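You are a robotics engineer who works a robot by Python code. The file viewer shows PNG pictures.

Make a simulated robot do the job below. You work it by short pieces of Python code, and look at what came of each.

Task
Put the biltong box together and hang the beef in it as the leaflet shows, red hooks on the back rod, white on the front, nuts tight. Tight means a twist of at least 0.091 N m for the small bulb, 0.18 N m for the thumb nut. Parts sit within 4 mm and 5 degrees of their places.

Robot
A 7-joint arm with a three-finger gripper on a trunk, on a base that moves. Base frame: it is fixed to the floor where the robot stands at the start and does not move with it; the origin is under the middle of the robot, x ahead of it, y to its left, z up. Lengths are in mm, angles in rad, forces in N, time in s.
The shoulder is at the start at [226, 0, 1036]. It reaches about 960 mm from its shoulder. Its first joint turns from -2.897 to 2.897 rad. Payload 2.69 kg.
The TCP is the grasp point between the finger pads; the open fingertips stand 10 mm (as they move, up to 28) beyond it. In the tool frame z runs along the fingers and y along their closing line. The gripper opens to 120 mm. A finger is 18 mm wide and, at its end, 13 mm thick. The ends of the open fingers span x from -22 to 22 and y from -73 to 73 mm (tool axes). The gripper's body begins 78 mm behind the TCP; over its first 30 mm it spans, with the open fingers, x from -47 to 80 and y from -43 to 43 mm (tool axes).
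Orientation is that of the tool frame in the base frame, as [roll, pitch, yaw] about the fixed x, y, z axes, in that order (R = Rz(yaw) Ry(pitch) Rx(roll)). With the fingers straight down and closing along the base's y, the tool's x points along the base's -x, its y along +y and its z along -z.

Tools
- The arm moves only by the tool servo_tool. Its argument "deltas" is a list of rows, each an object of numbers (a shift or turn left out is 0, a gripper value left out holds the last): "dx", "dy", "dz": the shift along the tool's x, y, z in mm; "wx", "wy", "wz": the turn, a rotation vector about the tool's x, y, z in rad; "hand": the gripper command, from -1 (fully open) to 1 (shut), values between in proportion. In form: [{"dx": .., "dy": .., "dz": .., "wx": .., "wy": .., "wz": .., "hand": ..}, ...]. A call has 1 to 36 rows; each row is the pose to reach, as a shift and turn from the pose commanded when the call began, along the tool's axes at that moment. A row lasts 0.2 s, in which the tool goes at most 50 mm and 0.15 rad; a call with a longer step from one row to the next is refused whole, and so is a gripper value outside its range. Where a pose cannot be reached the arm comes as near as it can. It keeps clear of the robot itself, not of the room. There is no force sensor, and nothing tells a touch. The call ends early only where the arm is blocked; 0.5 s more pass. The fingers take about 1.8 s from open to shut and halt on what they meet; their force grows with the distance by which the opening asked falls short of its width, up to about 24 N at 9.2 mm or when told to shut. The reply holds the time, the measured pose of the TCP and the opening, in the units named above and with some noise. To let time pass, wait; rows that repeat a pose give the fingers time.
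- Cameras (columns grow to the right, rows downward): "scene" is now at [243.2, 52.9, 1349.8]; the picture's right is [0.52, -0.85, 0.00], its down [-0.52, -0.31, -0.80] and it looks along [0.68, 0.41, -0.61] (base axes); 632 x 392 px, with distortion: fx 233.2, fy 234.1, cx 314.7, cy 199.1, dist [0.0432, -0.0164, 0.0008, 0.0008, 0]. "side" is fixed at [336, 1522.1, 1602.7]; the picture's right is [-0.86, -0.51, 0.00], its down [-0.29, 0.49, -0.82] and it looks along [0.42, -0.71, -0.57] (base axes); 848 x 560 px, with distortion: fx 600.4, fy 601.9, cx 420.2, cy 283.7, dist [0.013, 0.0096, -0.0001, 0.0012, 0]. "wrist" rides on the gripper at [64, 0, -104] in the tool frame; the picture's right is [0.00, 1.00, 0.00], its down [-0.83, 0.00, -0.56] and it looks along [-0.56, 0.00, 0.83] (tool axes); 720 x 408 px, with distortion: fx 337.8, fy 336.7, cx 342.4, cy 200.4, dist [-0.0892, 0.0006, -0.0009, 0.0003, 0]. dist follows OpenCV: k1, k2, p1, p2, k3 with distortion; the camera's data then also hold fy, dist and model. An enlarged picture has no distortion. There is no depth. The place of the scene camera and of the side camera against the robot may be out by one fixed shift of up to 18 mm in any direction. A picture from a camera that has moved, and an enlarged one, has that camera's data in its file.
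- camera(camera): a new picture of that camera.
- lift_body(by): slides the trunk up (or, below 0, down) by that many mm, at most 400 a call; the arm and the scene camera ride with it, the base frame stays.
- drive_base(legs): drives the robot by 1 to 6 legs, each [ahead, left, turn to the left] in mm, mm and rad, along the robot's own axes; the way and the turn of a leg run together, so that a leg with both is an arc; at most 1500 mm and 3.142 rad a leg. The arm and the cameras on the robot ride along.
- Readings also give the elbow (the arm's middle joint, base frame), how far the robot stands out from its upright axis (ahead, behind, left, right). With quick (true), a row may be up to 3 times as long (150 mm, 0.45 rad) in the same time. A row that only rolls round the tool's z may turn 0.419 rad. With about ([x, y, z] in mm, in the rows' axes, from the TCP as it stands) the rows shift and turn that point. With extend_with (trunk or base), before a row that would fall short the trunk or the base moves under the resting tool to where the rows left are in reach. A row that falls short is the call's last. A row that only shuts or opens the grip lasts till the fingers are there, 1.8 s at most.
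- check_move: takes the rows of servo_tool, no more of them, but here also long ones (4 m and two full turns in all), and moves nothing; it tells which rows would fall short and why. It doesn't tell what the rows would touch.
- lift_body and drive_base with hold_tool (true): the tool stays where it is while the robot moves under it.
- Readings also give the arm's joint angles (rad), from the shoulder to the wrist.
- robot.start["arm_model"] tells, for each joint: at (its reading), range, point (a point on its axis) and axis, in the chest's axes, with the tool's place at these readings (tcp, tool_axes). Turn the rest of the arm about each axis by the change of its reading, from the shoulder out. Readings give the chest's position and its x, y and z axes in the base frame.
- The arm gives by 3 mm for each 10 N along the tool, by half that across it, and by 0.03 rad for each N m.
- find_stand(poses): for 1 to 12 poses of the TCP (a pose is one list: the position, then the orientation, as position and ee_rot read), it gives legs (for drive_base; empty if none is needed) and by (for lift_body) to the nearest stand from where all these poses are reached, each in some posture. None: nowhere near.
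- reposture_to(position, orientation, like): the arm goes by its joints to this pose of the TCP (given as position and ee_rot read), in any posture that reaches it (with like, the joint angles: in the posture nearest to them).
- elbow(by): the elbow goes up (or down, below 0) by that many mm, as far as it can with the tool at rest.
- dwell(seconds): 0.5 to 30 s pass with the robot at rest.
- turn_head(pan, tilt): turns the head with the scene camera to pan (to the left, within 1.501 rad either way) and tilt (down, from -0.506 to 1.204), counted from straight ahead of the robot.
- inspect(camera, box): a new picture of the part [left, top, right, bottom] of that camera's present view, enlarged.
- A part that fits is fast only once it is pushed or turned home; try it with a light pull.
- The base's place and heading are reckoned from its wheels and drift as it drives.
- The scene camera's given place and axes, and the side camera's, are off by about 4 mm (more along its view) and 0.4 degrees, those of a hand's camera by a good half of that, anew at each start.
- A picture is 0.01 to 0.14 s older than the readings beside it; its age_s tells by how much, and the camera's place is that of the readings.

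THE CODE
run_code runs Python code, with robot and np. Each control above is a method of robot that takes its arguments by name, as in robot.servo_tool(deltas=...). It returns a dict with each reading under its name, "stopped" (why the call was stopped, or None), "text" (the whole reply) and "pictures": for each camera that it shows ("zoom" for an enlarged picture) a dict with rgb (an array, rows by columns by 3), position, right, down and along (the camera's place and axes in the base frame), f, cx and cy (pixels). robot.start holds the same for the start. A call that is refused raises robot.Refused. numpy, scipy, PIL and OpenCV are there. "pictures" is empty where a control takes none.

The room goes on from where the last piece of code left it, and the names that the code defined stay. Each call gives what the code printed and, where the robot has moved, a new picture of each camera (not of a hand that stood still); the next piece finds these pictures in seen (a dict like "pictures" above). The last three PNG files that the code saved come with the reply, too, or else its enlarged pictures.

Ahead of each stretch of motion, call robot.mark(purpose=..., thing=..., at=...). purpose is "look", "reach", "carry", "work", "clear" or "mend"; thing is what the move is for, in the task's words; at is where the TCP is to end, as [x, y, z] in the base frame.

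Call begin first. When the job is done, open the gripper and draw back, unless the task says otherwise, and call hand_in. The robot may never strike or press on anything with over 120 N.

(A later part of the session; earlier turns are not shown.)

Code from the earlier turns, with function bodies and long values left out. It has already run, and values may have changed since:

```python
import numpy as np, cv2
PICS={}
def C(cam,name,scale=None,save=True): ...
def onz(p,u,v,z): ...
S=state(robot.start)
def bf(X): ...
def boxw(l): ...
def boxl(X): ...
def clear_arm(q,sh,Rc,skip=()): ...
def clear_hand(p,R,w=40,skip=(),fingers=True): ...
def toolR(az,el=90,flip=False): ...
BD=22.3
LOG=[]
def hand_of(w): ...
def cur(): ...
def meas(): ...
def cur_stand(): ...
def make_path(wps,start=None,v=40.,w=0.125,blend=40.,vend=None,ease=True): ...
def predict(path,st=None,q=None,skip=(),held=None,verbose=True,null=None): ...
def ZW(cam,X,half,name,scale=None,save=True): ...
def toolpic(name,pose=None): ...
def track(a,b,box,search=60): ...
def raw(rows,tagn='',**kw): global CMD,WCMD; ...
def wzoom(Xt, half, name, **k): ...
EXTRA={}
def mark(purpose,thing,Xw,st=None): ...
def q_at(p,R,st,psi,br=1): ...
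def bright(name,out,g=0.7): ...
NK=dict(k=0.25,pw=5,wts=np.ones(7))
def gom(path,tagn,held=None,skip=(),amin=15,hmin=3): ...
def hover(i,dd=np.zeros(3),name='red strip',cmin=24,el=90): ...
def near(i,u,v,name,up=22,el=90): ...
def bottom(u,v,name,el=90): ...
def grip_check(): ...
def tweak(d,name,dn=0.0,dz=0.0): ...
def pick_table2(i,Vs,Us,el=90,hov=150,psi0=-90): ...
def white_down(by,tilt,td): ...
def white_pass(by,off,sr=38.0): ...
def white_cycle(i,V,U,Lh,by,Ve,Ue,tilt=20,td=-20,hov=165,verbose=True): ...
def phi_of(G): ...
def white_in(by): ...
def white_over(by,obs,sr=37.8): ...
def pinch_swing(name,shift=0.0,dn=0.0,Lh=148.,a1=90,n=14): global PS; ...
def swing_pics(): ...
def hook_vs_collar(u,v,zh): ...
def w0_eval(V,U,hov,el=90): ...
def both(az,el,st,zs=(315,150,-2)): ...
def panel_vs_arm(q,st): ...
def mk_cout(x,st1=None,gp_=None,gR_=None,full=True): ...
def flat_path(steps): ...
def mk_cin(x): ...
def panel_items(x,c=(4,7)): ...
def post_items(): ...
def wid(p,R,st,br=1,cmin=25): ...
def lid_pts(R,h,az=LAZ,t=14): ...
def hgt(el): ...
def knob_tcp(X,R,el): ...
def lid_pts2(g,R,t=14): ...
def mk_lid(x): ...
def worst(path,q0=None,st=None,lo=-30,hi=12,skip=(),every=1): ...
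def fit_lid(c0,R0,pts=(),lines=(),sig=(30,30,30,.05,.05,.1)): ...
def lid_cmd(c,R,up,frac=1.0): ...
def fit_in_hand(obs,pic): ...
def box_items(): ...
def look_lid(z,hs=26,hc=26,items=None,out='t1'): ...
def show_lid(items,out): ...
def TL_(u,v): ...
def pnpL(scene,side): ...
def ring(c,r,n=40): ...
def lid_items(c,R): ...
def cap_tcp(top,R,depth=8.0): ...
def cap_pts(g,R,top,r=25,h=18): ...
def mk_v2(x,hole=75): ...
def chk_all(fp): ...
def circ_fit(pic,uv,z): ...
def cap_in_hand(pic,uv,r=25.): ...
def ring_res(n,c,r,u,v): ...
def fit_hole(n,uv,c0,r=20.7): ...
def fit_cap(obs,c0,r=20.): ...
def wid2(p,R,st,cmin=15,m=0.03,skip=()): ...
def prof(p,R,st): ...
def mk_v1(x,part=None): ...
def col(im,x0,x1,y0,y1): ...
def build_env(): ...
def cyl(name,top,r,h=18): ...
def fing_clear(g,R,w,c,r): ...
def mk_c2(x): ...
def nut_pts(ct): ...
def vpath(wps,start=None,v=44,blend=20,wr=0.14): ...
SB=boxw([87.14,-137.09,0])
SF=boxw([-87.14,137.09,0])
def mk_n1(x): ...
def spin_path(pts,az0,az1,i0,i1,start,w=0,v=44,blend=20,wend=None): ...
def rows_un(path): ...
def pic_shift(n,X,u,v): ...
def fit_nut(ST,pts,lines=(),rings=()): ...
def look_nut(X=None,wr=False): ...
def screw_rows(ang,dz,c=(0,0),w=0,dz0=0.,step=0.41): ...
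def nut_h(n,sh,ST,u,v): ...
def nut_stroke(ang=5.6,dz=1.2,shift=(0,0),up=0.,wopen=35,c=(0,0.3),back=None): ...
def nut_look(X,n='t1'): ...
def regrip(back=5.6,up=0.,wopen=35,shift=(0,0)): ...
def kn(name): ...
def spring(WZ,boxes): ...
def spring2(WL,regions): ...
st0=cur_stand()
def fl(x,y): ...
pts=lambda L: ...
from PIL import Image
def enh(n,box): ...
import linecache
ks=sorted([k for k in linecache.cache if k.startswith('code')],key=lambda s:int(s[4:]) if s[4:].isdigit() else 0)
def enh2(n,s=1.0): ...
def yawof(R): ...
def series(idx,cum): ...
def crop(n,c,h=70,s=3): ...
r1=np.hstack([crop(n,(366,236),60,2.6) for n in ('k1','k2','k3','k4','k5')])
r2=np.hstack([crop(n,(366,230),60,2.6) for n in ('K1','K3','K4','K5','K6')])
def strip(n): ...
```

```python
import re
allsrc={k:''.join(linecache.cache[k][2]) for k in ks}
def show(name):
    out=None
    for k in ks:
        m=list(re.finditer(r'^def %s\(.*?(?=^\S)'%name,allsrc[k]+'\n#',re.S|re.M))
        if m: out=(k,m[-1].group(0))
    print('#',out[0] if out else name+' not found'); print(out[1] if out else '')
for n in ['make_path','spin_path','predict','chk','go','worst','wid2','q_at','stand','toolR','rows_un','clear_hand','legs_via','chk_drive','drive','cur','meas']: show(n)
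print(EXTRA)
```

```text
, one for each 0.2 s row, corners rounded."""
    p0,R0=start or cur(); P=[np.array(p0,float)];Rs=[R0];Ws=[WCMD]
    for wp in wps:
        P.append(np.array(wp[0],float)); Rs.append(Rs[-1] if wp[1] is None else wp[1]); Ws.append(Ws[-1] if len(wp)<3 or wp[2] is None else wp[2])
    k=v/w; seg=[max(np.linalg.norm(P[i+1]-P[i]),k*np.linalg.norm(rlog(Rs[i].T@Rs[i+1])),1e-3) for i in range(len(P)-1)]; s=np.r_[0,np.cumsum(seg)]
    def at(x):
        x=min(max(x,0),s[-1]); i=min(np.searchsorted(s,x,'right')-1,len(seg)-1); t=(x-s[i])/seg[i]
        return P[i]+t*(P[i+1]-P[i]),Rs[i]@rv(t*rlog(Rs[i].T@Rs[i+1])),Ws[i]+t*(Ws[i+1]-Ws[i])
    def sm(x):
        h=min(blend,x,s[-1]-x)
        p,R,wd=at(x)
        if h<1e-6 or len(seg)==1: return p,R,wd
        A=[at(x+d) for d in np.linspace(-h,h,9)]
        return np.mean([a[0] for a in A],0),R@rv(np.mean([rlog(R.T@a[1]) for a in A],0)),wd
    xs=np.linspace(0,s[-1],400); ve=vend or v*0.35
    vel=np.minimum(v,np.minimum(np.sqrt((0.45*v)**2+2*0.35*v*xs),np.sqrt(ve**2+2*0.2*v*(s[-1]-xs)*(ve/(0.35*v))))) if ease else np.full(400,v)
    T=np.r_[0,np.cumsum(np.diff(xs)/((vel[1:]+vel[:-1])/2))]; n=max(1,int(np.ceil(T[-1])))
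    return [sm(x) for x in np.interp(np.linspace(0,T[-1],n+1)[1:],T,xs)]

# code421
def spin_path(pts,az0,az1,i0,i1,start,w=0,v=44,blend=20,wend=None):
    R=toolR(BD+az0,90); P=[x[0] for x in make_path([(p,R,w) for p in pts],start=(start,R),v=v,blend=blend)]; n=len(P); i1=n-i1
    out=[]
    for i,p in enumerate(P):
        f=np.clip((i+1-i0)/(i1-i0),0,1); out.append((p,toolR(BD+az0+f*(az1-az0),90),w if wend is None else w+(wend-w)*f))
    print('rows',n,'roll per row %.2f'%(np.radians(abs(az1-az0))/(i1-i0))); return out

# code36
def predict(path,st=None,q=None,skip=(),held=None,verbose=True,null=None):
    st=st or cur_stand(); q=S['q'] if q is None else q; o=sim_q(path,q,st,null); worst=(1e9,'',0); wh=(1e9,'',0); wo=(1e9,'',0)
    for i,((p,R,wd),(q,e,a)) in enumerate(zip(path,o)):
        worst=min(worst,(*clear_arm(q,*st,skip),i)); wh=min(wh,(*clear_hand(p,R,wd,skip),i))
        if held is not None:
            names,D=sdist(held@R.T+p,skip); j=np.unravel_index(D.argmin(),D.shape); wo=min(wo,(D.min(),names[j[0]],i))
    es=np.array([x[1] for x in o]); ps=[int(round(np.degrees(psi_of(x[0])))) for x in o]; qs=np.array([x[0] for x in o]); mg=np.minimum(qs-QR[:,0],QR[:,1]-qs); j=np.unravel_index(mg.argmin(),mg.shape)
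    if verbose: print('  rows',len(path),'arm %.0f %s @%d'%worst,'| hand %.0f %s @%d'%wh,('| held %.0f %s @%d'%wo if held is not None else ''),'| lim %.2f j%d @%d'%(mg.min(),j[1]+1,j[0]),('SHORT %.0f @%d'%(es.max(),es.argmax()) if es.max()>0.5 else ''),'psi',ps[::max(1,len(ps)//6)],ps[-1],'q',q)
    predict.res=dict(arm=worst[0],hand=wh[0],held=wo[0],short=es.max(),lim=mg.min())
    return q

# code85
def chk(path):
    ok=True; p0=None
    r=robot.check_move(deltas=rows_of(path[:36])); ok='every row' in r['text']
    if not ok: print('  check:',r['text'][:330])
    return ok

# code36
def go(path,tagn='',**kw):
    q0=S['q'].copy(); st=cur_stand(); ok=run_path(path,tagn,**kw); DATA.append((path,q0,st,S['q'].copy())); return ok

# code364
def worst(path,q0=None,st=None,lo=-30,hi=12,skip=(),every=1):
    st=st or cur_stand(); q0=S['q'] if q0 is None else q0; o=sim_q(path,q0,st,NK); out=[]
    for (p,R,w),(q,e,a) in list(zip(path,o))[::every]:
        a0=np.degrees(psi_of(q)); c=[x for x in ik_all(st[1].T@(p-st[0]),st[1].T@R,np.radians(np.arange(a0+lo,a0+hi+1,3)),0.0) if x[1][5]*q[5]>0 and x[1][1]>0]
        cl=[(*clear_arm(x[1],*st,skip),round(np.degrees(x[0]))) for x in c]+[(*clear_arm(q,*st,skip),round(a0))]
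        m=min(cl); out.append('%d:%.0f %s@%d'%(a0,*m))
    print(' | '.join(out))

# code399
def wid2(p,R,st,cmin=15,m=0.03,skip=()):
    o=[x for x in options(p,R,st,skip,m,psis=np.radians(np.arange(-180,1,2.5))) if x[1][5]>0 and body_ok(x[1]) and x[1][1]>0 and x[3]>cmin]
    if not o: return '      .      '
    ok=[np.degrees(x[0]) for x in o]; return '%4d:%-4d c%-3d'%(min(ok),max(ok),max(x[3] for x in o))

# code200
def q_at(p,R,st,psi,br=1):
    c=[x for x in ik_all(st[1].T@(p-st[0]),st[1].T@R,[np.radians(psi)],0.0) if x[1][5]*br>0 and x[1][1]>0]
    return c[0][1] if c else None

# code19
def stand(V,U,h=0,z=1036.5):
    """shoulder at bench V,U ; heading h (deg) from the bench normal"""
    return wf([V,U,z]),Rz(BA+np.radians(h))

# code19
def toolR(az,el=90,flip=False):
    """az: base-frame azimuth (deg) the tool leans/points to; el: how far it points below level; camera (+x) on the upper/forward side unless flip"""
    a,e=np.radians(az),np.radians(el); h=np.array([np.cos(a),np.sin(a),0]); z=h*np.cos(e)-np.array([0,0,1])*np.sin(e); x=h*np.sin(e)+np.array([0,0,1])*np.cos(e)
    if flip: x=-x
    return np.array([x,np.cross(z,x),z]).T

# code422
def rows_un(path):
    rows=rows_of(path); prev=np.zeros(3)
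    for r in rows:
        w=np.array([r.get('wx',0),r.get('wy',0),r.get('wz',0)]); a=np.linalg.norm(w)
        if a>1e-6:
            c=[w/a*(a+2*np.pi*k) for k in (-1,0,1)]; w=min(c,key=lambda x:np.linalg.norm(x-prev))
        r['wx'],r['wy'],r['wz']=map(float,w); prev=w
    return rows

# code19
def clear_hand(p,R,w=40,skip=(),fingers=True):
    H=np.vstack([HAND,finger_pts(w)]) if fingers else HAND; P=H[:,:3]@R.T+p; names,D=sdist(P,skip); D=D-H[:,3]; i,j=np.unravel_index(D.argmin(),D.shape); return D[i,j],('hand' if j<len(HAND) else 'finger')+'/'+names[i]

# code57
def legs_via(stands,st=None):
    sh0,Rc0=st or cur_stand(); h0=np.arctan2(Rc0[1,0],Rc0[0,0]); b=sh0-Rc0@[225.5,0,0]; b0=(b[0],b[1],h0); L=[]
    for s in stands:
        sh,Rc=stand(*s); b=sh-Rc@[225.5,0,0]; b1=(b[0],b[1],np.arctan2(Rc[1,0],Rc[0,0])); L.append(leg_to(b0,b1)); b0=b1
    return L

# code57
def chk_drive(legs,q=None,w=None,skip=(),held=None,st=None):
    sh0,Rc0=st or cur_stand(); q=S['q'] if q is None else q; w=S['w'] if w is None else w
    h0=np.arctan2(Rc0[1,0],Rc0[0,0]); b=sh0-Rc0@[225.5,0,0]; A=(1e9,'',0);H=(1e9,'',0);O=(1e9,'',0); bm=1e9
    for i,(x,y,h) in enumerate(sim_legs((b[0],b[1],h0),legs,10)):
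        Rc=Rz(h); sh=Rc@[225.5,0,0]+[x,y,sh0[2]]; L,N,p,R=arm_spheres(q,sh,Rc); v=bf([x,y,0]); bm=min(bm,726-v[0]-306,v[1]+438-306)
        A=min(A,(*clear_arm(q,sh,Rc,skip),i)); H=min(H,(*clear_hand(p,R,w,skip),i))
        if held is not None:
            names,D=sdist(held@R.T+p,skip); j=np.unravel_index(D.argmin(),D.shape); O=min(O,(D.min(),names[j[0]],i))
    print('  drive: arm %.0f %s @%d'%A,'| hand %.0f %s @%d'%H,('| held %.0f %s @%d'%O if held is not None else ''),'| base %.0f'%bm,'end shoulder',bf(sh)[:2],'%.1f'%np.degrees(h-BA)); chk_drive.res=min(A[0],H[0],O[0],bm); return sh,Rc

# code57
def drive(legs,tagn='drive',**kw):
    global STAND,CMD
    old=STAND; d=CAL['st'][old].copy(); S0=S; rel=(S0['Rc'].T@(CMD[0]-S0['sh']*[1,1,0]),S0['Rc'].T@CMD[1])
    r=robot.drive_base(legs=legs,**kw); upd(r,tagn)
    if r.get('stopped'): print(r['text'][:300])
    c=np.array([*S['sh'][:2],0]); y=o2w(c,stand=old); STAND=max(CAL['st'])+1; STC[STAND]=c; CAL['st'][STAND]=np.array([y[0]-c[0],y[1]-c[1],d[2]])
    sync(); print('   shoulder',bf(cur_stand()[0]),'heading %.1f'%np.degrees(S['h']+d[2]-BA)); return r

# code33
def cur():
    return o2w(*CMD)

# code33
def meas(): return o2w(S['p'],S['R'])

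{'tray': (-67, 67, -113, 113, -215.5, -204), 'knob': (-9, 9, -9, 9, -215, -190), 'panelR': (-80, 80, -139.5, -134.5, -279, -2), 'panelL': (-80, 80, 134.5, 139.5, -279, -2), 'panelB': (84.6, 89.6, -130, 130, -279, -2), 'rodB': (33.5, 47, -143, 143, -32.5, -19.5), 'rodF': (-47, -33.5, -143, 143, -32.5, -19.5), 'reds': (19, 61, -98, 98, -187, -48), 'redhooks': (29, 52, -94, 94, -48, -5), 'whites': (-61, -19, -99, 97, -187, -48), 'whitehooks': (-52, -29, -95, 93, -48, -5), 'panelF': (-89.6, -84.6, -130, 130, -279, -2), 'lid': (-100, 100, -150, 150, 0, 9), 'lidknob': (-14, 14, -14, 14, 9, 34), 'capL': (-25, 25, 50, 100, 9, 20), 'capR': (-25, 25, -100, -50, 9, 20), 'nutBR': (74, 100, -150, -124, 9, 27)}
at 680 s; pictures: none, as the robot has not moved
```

```python
for i in (252,264,270,284): print(i,LOG[i][0],np.round(LOG[i][1]['base'],3).tolist(),LOG[i][1]['sh'],LOG[i][1]['p'])
print(bf(SB),bf(SF),boxl(SB),boxl(SF),bf(cur_stand()[0]),'BR stand',bf(st0[0]))
p0,R0=cur(); az0=np.degrees(np.arctan2(R0[1,0],R0[0,0]))-BD; print(az0,boxl(p0),R0[:,2])
EXTRA['nutFL']=(-100,-74,124,150,9,27); build_env()
stN=cur_stand()
for az in (-30,30,90):
  for z in (44,63):
    X=SB+[0,0,z]; R=toolR(BD+az,90); out=[]
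    for a in range(-110,-59,6):
        q=q_at(X,R,stN,a)
        out.append('%d: -'%a if q is None else '%d: %.0f q7=%.2f'%(a,clear_arm(q,*stN,())[0],q[6]))
    print(az,z,' | '.join(out), wid2(X,R,stN))
```

```text
252 carry [367.0, 118.2, 0.407] [ 573.64  206.79 1037.3 ] [ 862.8  402.6 1147.9]
264 tighten [367.1, 118.2, 0.408] [ 573.84  206.6  1037.2 ] [ 863.3  406.1 1128.5]
270 drive [241.5, 55.9, 0.408] [ 449.63  146.92 1034.9 ] [1061.6  160.   894.3]
284 open [241.1, 55.8, 0.408] [ 448.72  146.14 1033.4 ] [ 607.5  609.1 1128.4]
[ 932.66   26.83 1084.62] [ 778.04  312.55 1084.62] [  87.14 -137.09    0.  ] [-87.14 137.09   0.  ] [ 448.88  -45.9  1033.4 ] BR stand [ 588.52  -40.11 1037.1 ]
-26.72791048227189 [-86.81 138.69  43.75] [-0. -0. -1.]
-30 44 -110: - | -104: - | -98: - | -92: - | -86: 175 q7=1.46 | -80: 174 q7=1.42 | -74: - | -68: - | -62: -  -85:-80  c174
-30 63 -110: - | -104: - | -98: - | -92: - | -86: 182 q7=1.44 | -80: 182 q7=1.41 | -74: - | -68: - | -62: -  -82:-82  c181
30 44 -110: - | -104: - | -98: - | -92: - | -86: 175 q7=0.41 | -80: 174 q7=0.38 | -74: - | -68: - | -62: -  -85:-80  c174
30 63 -110: - | -104: - | -98: - | -92: - | -86: 182 q7=0.39 | -80: 182 q7=0.36 | -74: - | -68: - | -62: -  -82:-82  c181
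90 44 -110: - | -104: - | -98: - | -92: - | -86: 175 q7=-0.64 | -80: 174 q7=-0.67 | -74: - | -68: - | -62: -  -85:-80  c174
90 63 -110: - | -104: - | -98: - | -92: - | -86: 182 q7=-0.65 | -80: 182 q7=-0.69 | -74: - | -68: - | -62: -  -82:-82  c181
at 680 s; pictures: none, as the robot has not moved
```

```python
AZR=104; RB=toolR(BD+AZR,90); zt=boxw([0,0,63.])[2]
def fl(x,y): return np.r_[boxw([x,y,0])[:2],zt]
up_=[(p0+[0,0,11],R0,38),(np.r_[p0[:2],zt],R0,38)]
hov=SB+[0,0,62.]-RB@[0,0.3,0]
pa=spin_path([fl(-70,-25),fl(-15,-112),hov],az0,AZR,0,0,up_[-1][0],w=38,v=29,blend=30)
print([round(clear_hand(a,b,c,())[0]) for a,b,c in up_+pa]); print([boxl(a).round().tolist() for a,b,c in pa])
predict(up_+pa,skip=('nutFL',),null=NK); worst(up_+pa,every=2,lo=-15)
print(robot.check_move(deltas=rows_un(up_+pa))['text'][:400])
```

```text
rows 15 roll per row 0.15
[6, 12, 9, 9, 26, 27, 27, 27, 17, 16, 16, 16, 17, 14, 8, 8, 11]
[[-85.0, 122.0, 63.0], [-82.0, 96.0, 63.0], [-80.0, 68.0, 63.0], [-77.0, 41.0, 63.0], [-74.0, 13.0, 63.0], [-69.0, -14.0, 63.0], [-60.0, -39.0, 63.0], [-46.0, -63.0, 63.0], [-31.0, -86.0, 63.0], [-14.0, -105.0, 63.0], [9.0, -118.0, 63.0], [35.0, -124.0, 63.0], [58.0, -130.0, 62.0], [75.0, -134.0, 62.0], [87.0, -137.0, 62.0]]
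  rows 17 arm 70 elbow/lid @0 | hand 8 finger/nutBR @14  | lim 0.00 j6 @4  psi [-81, -84, -88, -88, -89, -89, -88, -88, -87] -87 q [ 0.66  2.06 -1.18  1.38 -1.11  2.01 -0.89]
-81:50 elbow/lid@-87 | -83:60 elbow/lid@-87 | -87:85 elbow/lid@-88 | -88:125 elbow/lid@-88 | -88:160 upper/lid@-89 | -88:171 elbow/wallR@-80 | -88:161 elbow/wallR@-85 | -87:172 elbow/wallR@-88 | -87:181 elbow/wallR@-81
every row is in reach
at 680 s; pictures: scene, wrist, side
```

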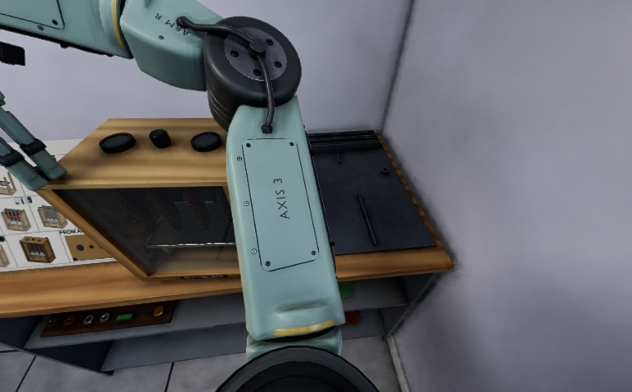

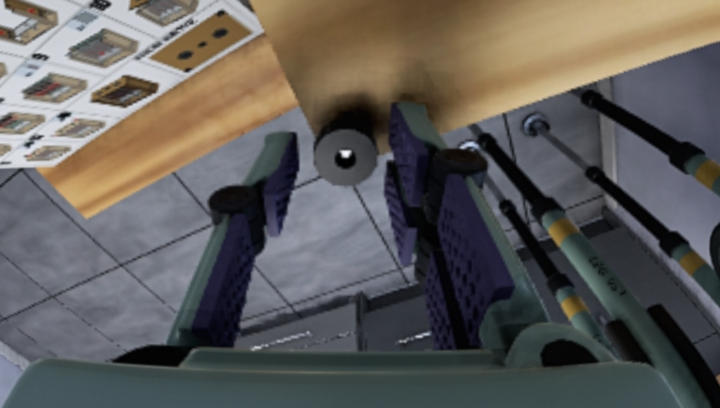

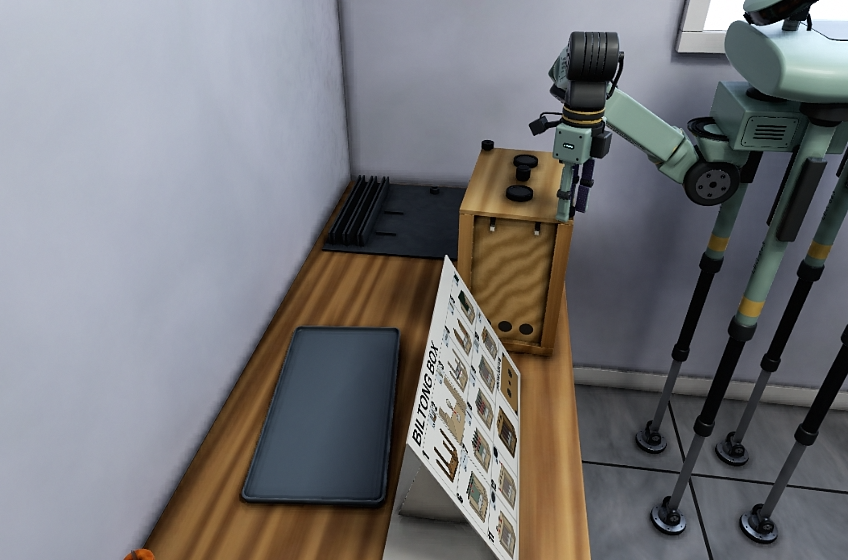

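```python
AZR=97; RB=toolR(BD+AZR,90); hov=SB+[0,0,62.]-RB@[0,0.3,0]
pa=spin_path([fl(-70,-25),fl(-15,-112),hov],az0,AZR,0,0,up_[-1][0],w=38,v=29,blend=30)
t=robot.check_move(deltas=rows_un(up_+pa))['text']; print(t[:100])
if 'every row' in t:
    mark('reach','thumb nut',SB+np.array([0,0,44.]))
    raw(rows_un(up_+pa),'tonut')
    wzoom([0,0,36],110,'k',scale=1.5,save=False); bright('k','kb')
    ZW('side',SB+np.array([0,0,24.]),20,'A0',scale=1.2,save=True)
    print(boxl(meas()[0]))
```

```text
rows 15 roll per row 0.14
every row is in reach
tonut t=683.4 stop=None p=[ 865.4  406.4 1148.6] w=38.1 q=[ 0.65  2.06 -1.18  1.37 -1.12  2.01 -0.77] psi=-87 base=[241.2, 55.7, 0.408] chestz=1035
    joints allow a turn about the tool's z of [3.84, -2.094]
   err [2.12 1.05 1.98] [2.02 0.5  1.46]
[  89.2  -136.87   63.98]
at 683 s; pictures: scene, wrist, side, kb.png, A0.png
```

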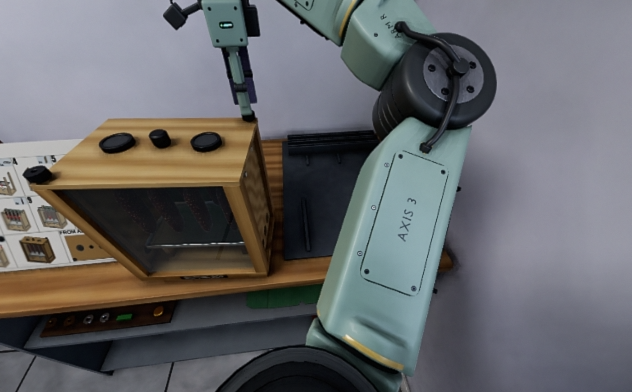

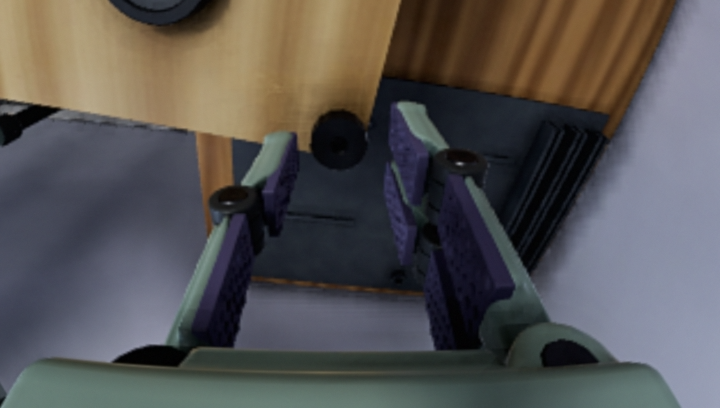

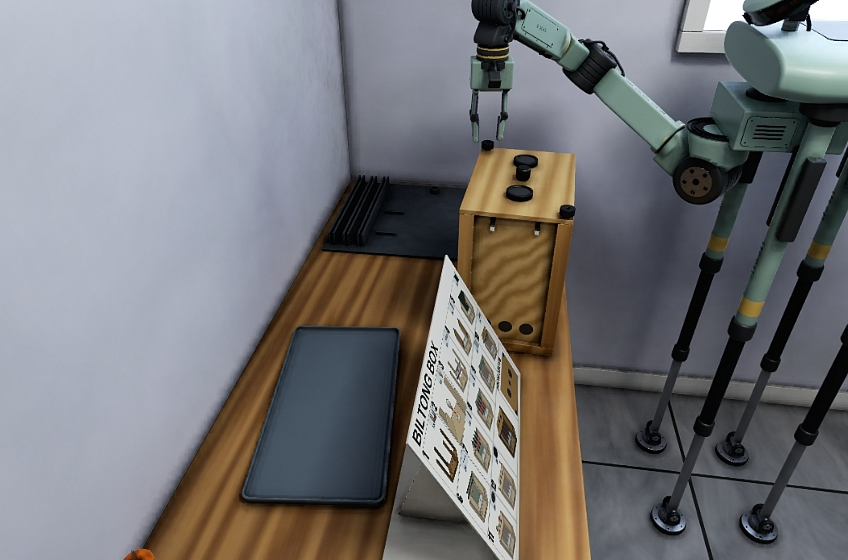

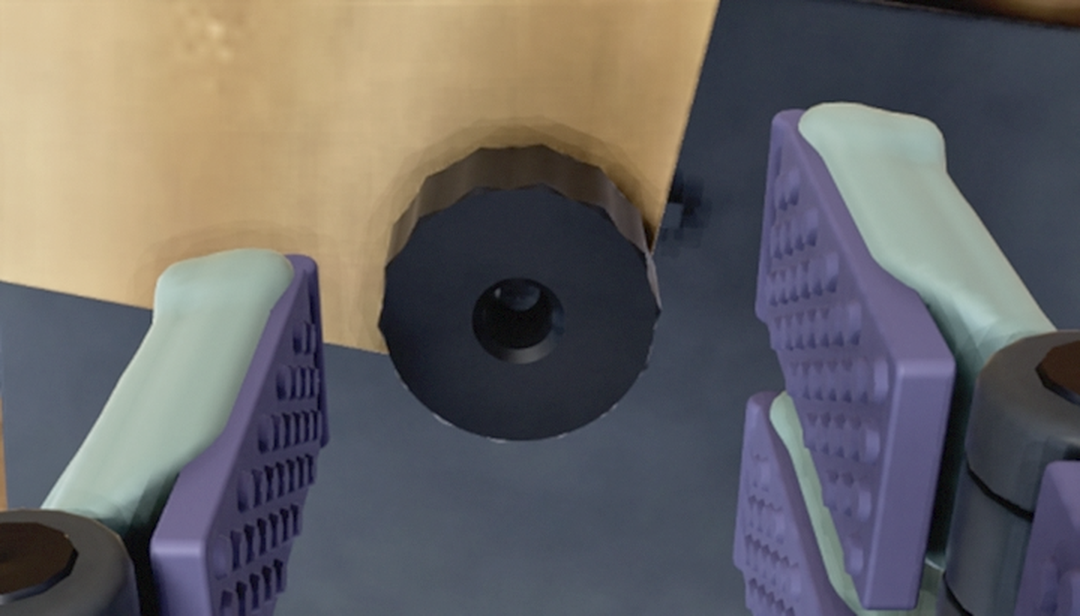

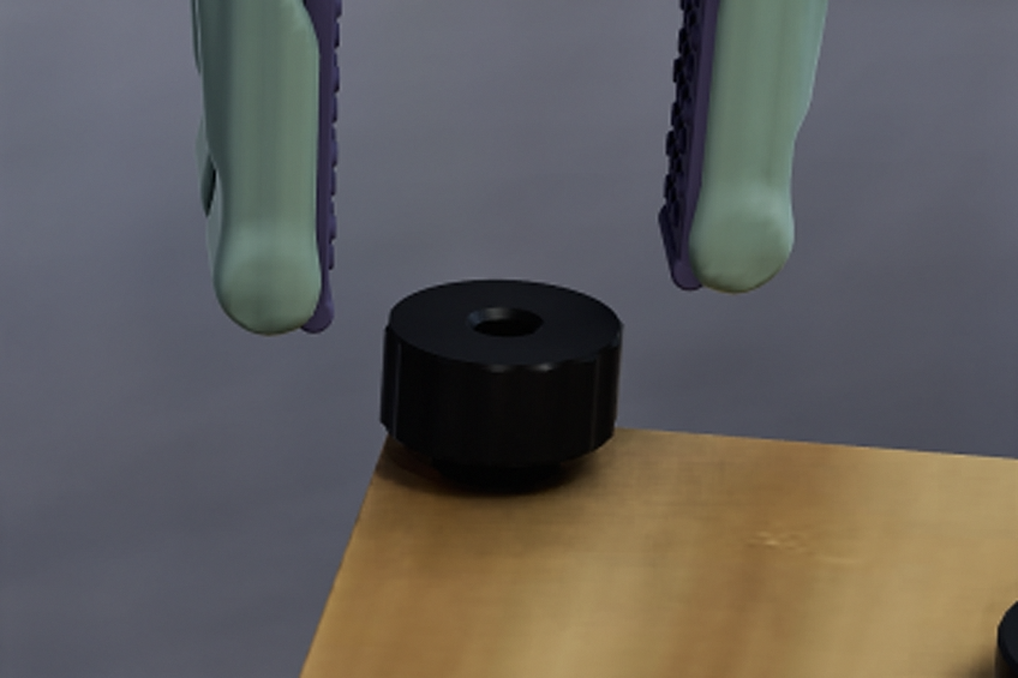

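```python
PICS['Bref']=dict(PICS['A0'])
pm,Rm=meas(); tk=toolpic('k',(np.zeros(3),Rm))
for h in (34,35.5,37,38.5):
    c=Rm.T@onz(tk,518,319,-h); a=onz(tk,379,321,-h-0.6); b=onz(tk,661,313,-h-0.6); print(h,c.round(2),np.linalg.norm(a-b).round(2))
# same measure on the front nut while it was gripped
tk=toolpic('K6',(np.zeros(3),Rm))
for h in (16,17,18): print(h,(Rm.T@onz(tk,331,210,-h)).round(2),np.linalg.norm(onz(tk,176,210,-h)-onz(tk,487,208,-h)).round(2))
ZW('scene',SB+np.array([0,0,30.]),24,'B0',scale=1.6,save=True)
```

```text
34 [ 0.45 -1.87 34.  ] 26.16
35.5 [-0.24 -1.89 35.5 ] 26.45
37 [-0.92 -1.91 37.  ] 26.73
38.5 [-1.61 -1.92 38.5 ] 27.01
16 [ 0.75  0.4  16.  ] 25.29
17 [ 0.23  0.4  17.  ] 25.5
18 [-0.29  0.41 18.  ] 25.71
at 683 s; pictures: B0.png
```

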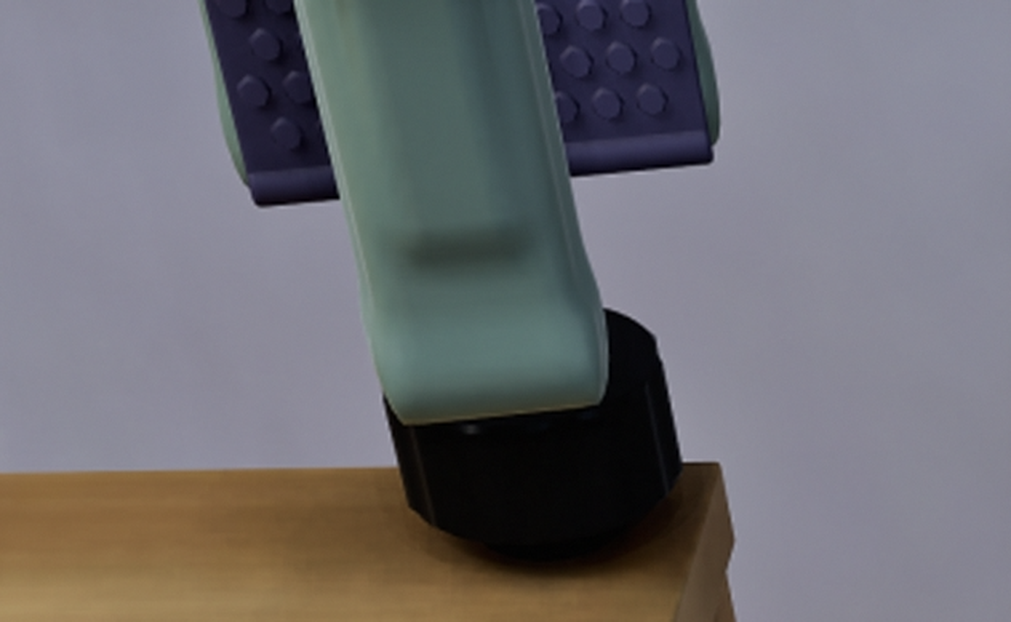

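```python
p0,R0=cur(); d=R0@np.array([-0.5,-2.0,18.6]); p1=p0+d
path=make_path([(p0+d*[1,1,0.4],R0,37),(p1,R0,35)],v=9,blend=3)+[(p1,R0,35),(p1,R0,0)]
if gom(path,'grip',skip=('nutBR',),hmin=5):
    kn('J0'); ZW('side',SB+np.array([0,0,24.]),20,'A1',scale=1.2,save=True)
    pm,Rm=meas(); print(boxl(pm))
```

```text
rows 6 arm 171 elbow/wallR @5 | hand -1 finger/studBR @5  | lim 0.02 j6 @0  psi [-86, -85, -85, -84, -84, -84] -84 q [ 0.7   2.07 -1.22  1.44 -1.08  1.94 -0.76]
NOT RUN {'arm': np.float64(171.41874185485676), 'hand': np.float64(-0.8458557424103184), 'held': 1000000000.0, 'short': np.float64(0.0023638293595065253), 'lim': np.float64(0.02095763115754412)}
at 683 s; pictures: none, as the robot has not moved
```

```python
if gom(path,'grip',skip=('nutBR','studBR'),hmin=5):
    kn('J0'); ZW('side',SB+np.array([0,0,24.]),20,'A1',scale=1.2,save=True)
    pm,Rm=meas(); print(boxl(pm))
```

```text
rows 6 arm 171 elbow/wallR @5 | hand 6 finger/lid @5  | lim 0.02 j6 @0  psi [-86, -85, -85, -84, -84, -84] -84 q [ 0.7   2.07 -1.22  1.44 -1.08  1.94 -0.76]
grip t=685.1 stop=None p=[ 863.6  405.9 1127.5] w=25.9 q=[ 0.68  2.03 -1.18  1.44 -1.13  1.97 -0.75] psi=-87 base=[241.2, 55.7, 0.408] chestz=1035
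    joints allow a turn about the tool's z of [3.665, -2.269]
   err [ 1.8   1.99 -0.52] [ 3.19 -3.45  0.46]
[  87.33 -136.74   42.88]
at 685 s; pictures: scene, wrist, side, J0b.png, A1.png
```

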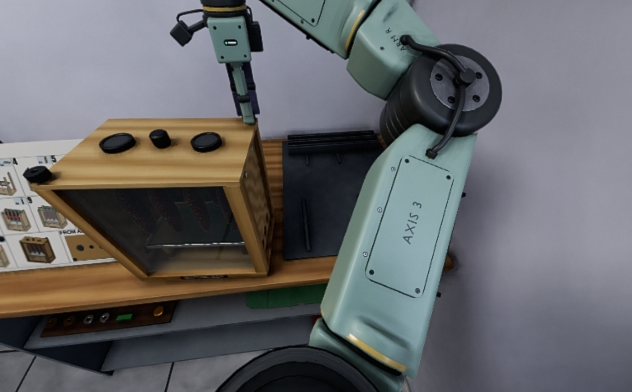

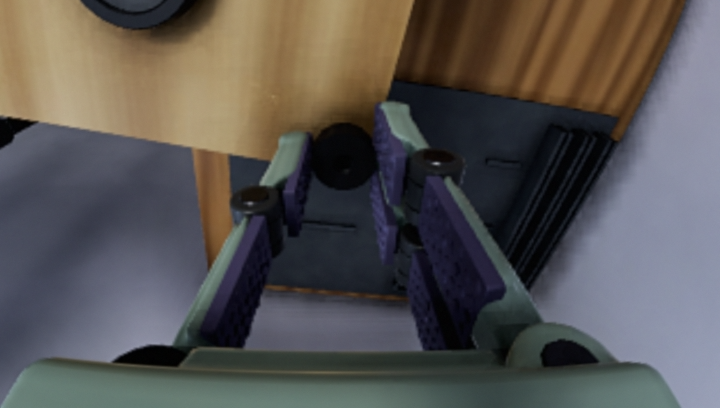

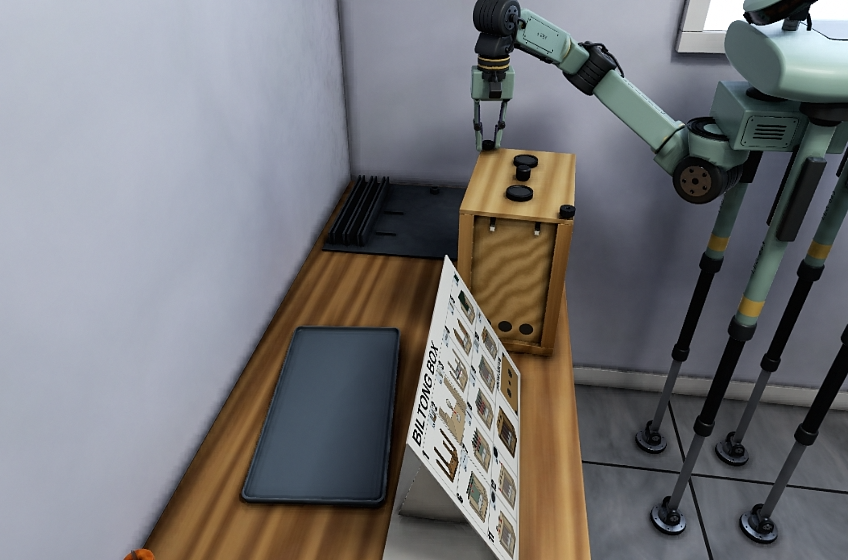

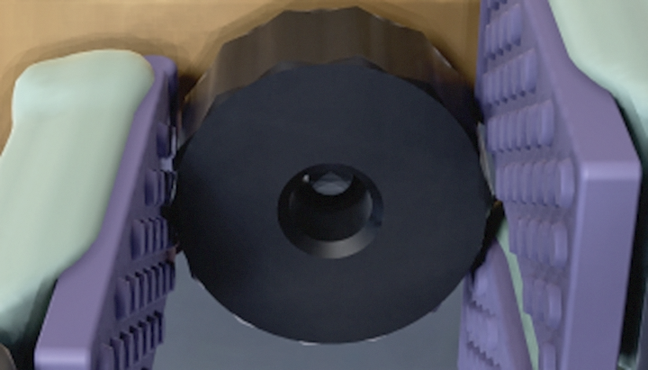

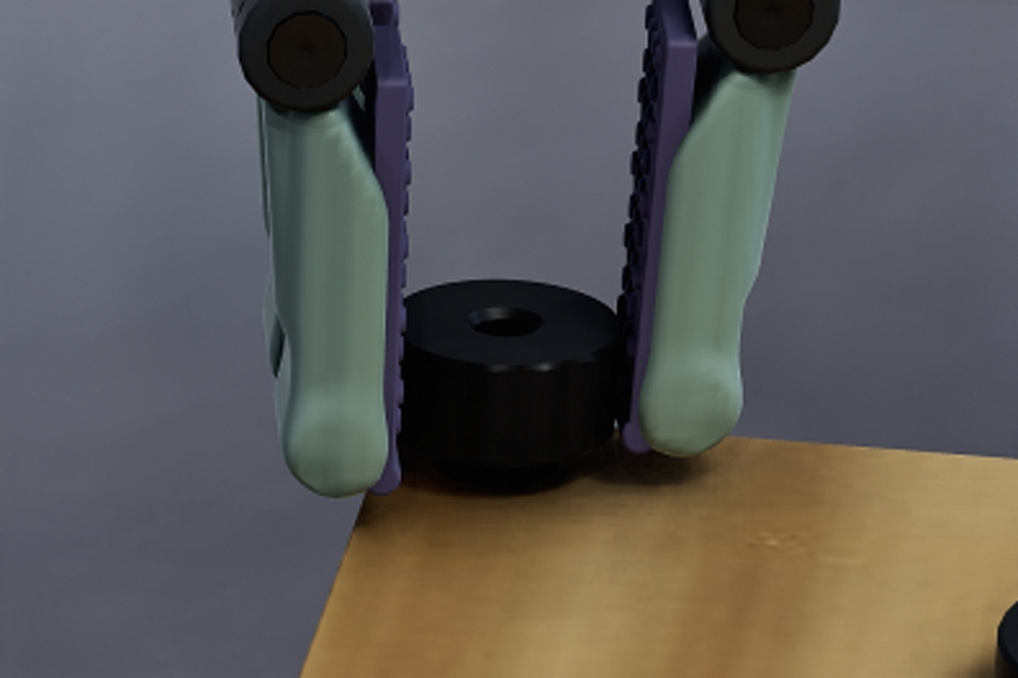

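```python
mark('work','thumb nut',cur()[0])
raw(screw_rows(0.35,0.,step=0.06),'tighten')
kn('J1'); ZW('side',SB+np.array([0,0,24.]),20,'A2',scale=1.2,save=False)
Image.fromarray(np.vstack([enh('A1',(290,215,560,420)),enh('A2',(290,215,560,420))])).save('cmp.png')
print('knurl',track(PICS['A1']['rgb'],PICS['A2']['rgb'],(390,297,480,320),30))
```

```text
tighten t=686.7 stop=None p=[ 863.4  406.2 1127.5] w=25.9 q=[ 0.69  2.07 -1.22  1.44 -1.08  1.94 -0.42] psi=-84 base=[241.1, 55.7, 0.408] chestz=1035
    joints allow a turn about the tool's z of [3.316, -2.618]
   err [ 1.6   2.29 -0.52] [4.04 0.15 5.46]
knurl (array([-2.26,  0.09]), 0.9665442705154419)
at 687 s; pictures: scene, wrist, side, J1b.png, cmp.png
```

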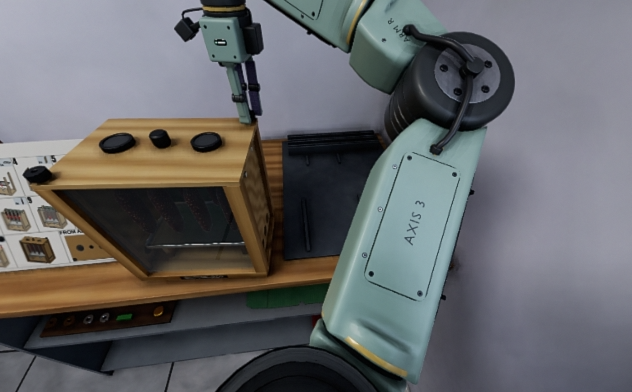

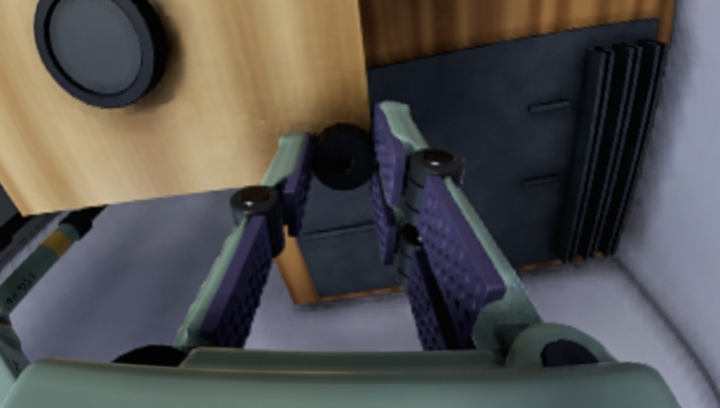

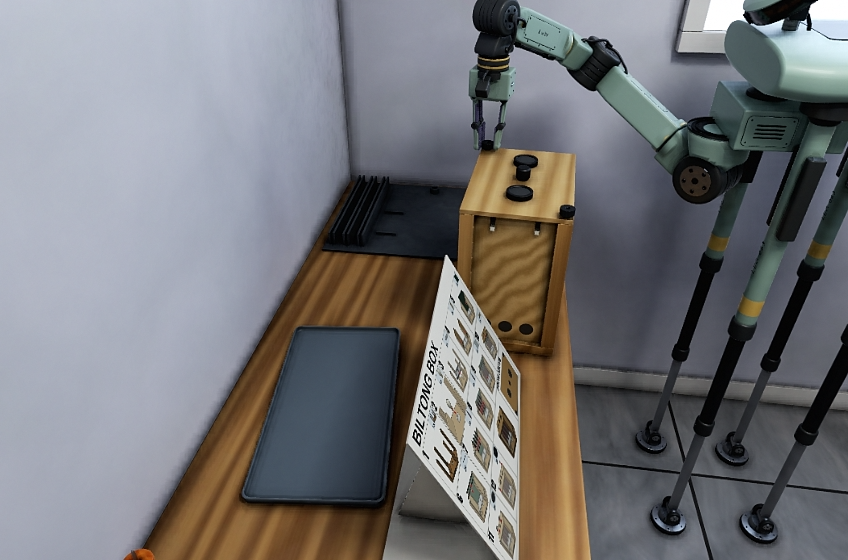

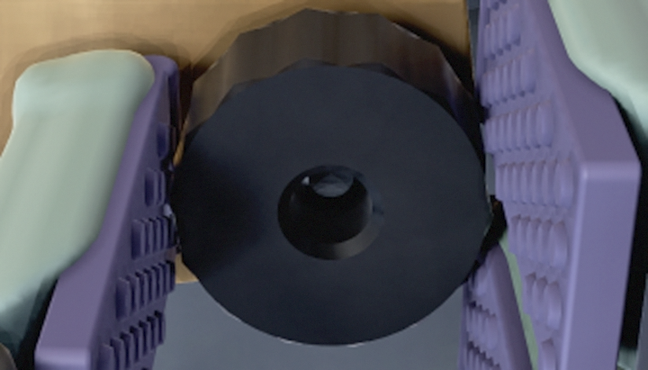

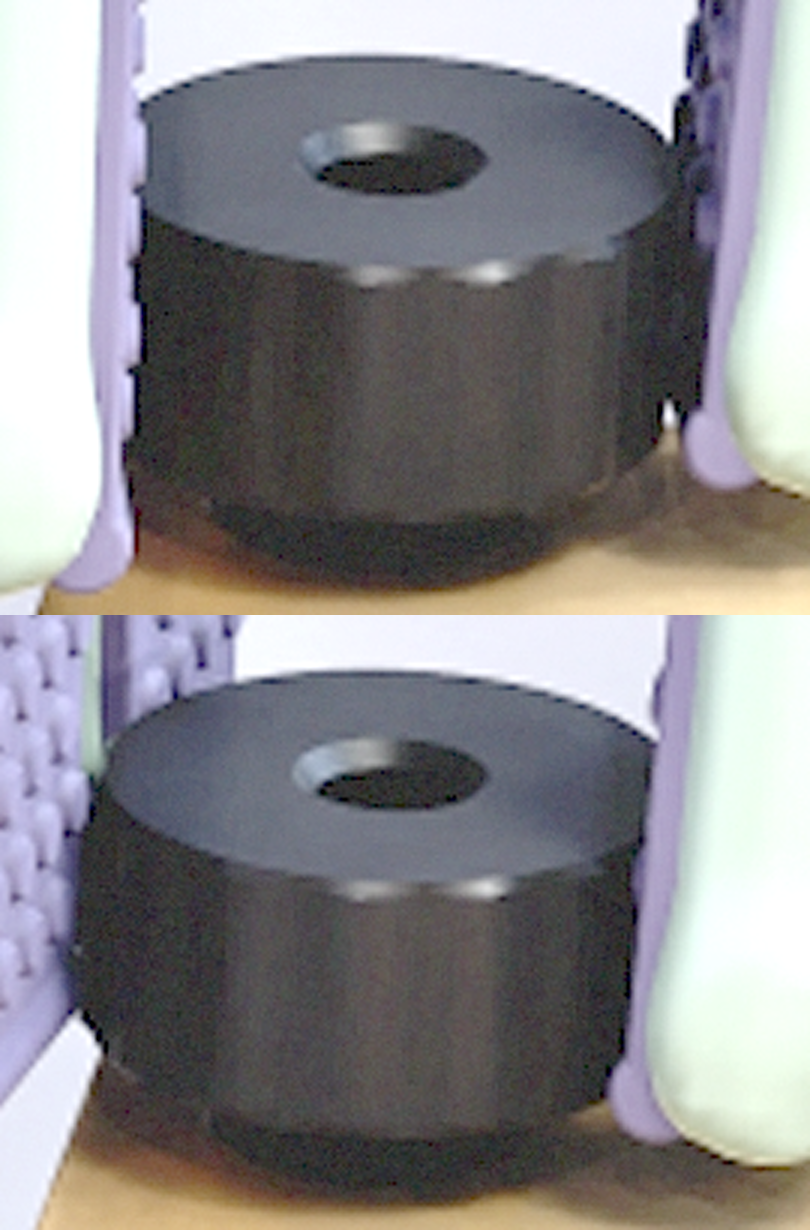

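```python
raw(screw_rows(0.6,0.,step=0.15),'tighten')
kn('J2'); ZW('side',SB+np.array([0,0,24.]),20,'A3',scale=1.2,save=False)
Image.fromarray(np.vstack([enh('A2',(290,215,560,420)),enh('A3',(290,215,560,420))])).save('cmp.png')
print('knurl',track(PICS['A2']['rgb'],PICS['A3']['rgb'],(325,290,420,385),20))
C('wrist','wl',1,save=False); WL=PICS['wl']['rgb'].copy(); qL=S['q'].copy()
```

```text
tighten t=687.8 stop=None p=[ 864.1  406.6 1128.8] w=26.0 q=[ 0.7   2.1  -1.25  1.44 -1.06  1.91  0.15] psi=-81 base=[241.2, 55.7, 0.408] chestz=1035
    joints allow a turn about the tool's z of [2.793, -3.142]
   err [2.3  2.69 0.78] [ 4.7   0.79 17.47]
knurl (array([-1.75,  0.16]), 0.3244020342826843)
at 688 s; pictures: scene, wrist, side, J2b.png, cmp.png
```

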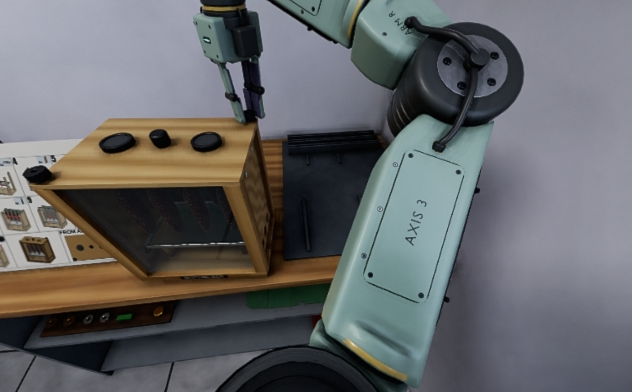

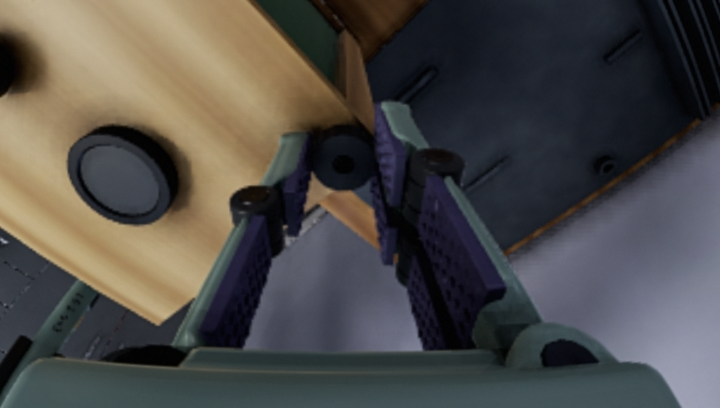

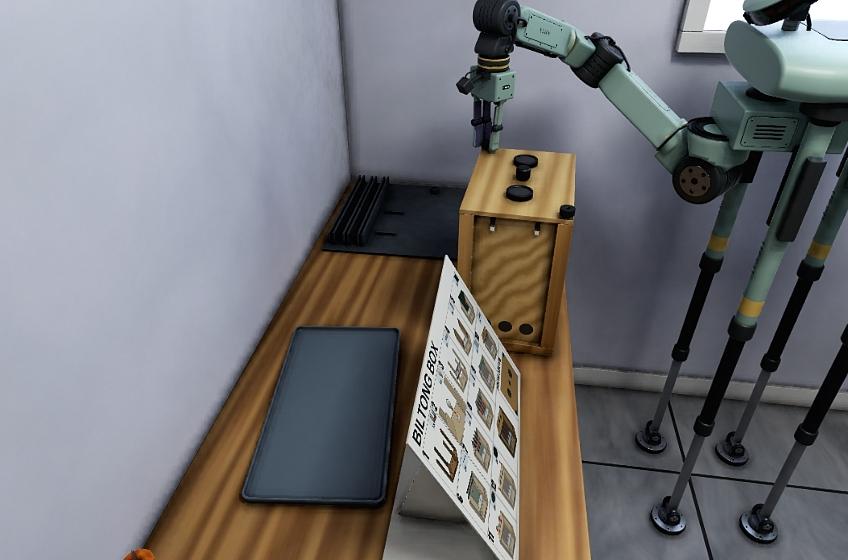

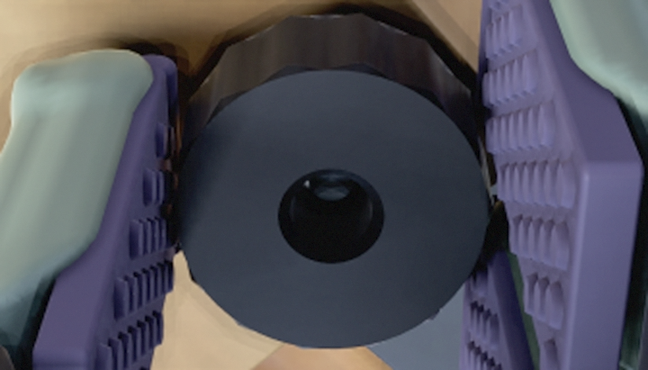

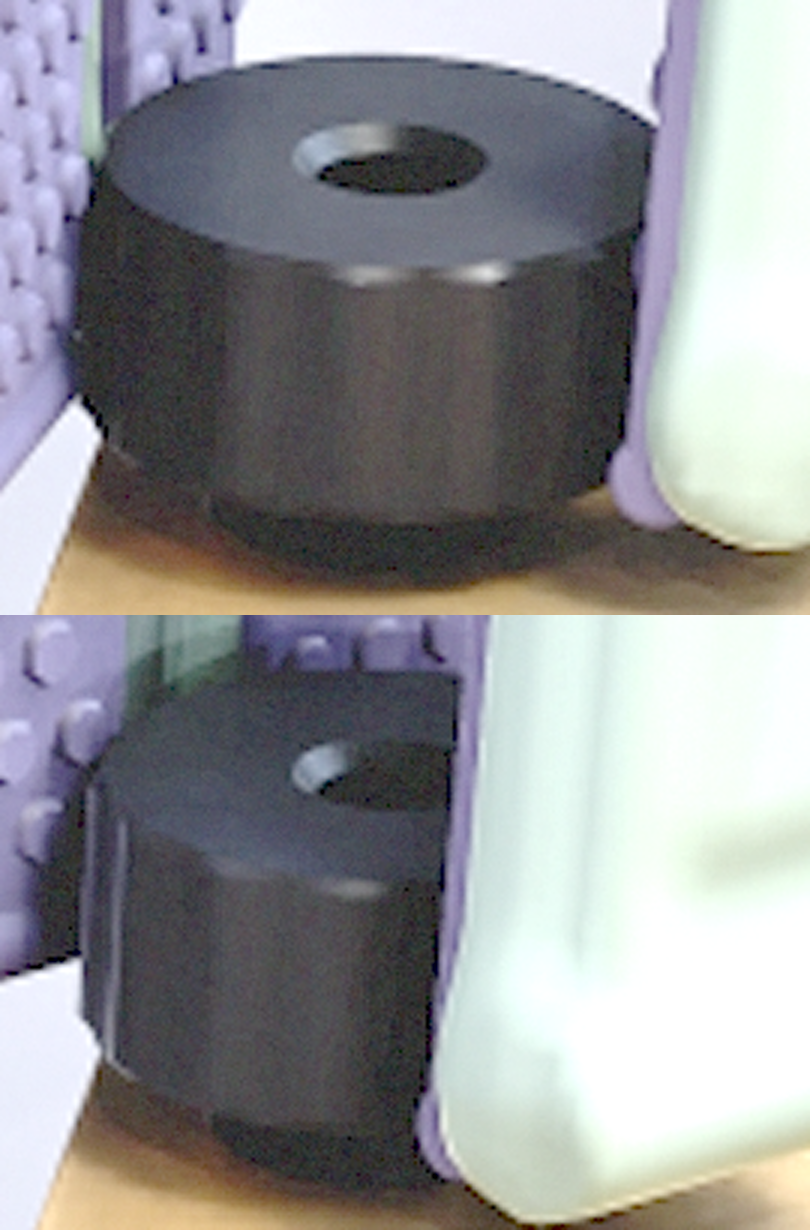

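```python
mark('clear','thumb nut',SB+np.array([0,0,63.]))
r_=raw([dict(hand=hand_of(38))],'open')
print('q7 spring',S['q'][6]-qL[6])
for rg in [[(420,5,715,110),(540,110,715,300)],[(540,60,715,300)],[(0,0,250,170)]]: spring2(WL,rg)
ZW('side',SB+np.array([0,0,24.]),20,'A4',scale=1.2,save=True)
```

```text
open t=688.6 stop=None p=[ 862.5  405.1 1128. ] w=38.3 q=[ 0.7   2.1  -1.25  1.43 -1.05  1.92  0.17] psi=-81 base=[241.1, 55.7, 0.408] chestz=1035
    joints allow a turn about the tool's z of [2.793, -3.142]
   err [ 0.7   1.19 -0.02] [-2.6   3.99  0.46]
q7 spring 0.016000000000000014
135 hand turned (tool axes, mrad) [  0.93 -13.78  13.59] median res px 0.713 -> 0.45 N m
121 hand turned (tool axes, mrad) [  0.65 -12.34  12.38] median res px 0.73 -> 0.41 N m
137 hand turned (tool axes, mrad) [ -3.36 -14.06  15.99] median res px 0.362 -> 0.53 N m
at 689 s; pictures: scene, wrist, side, A4.png
```

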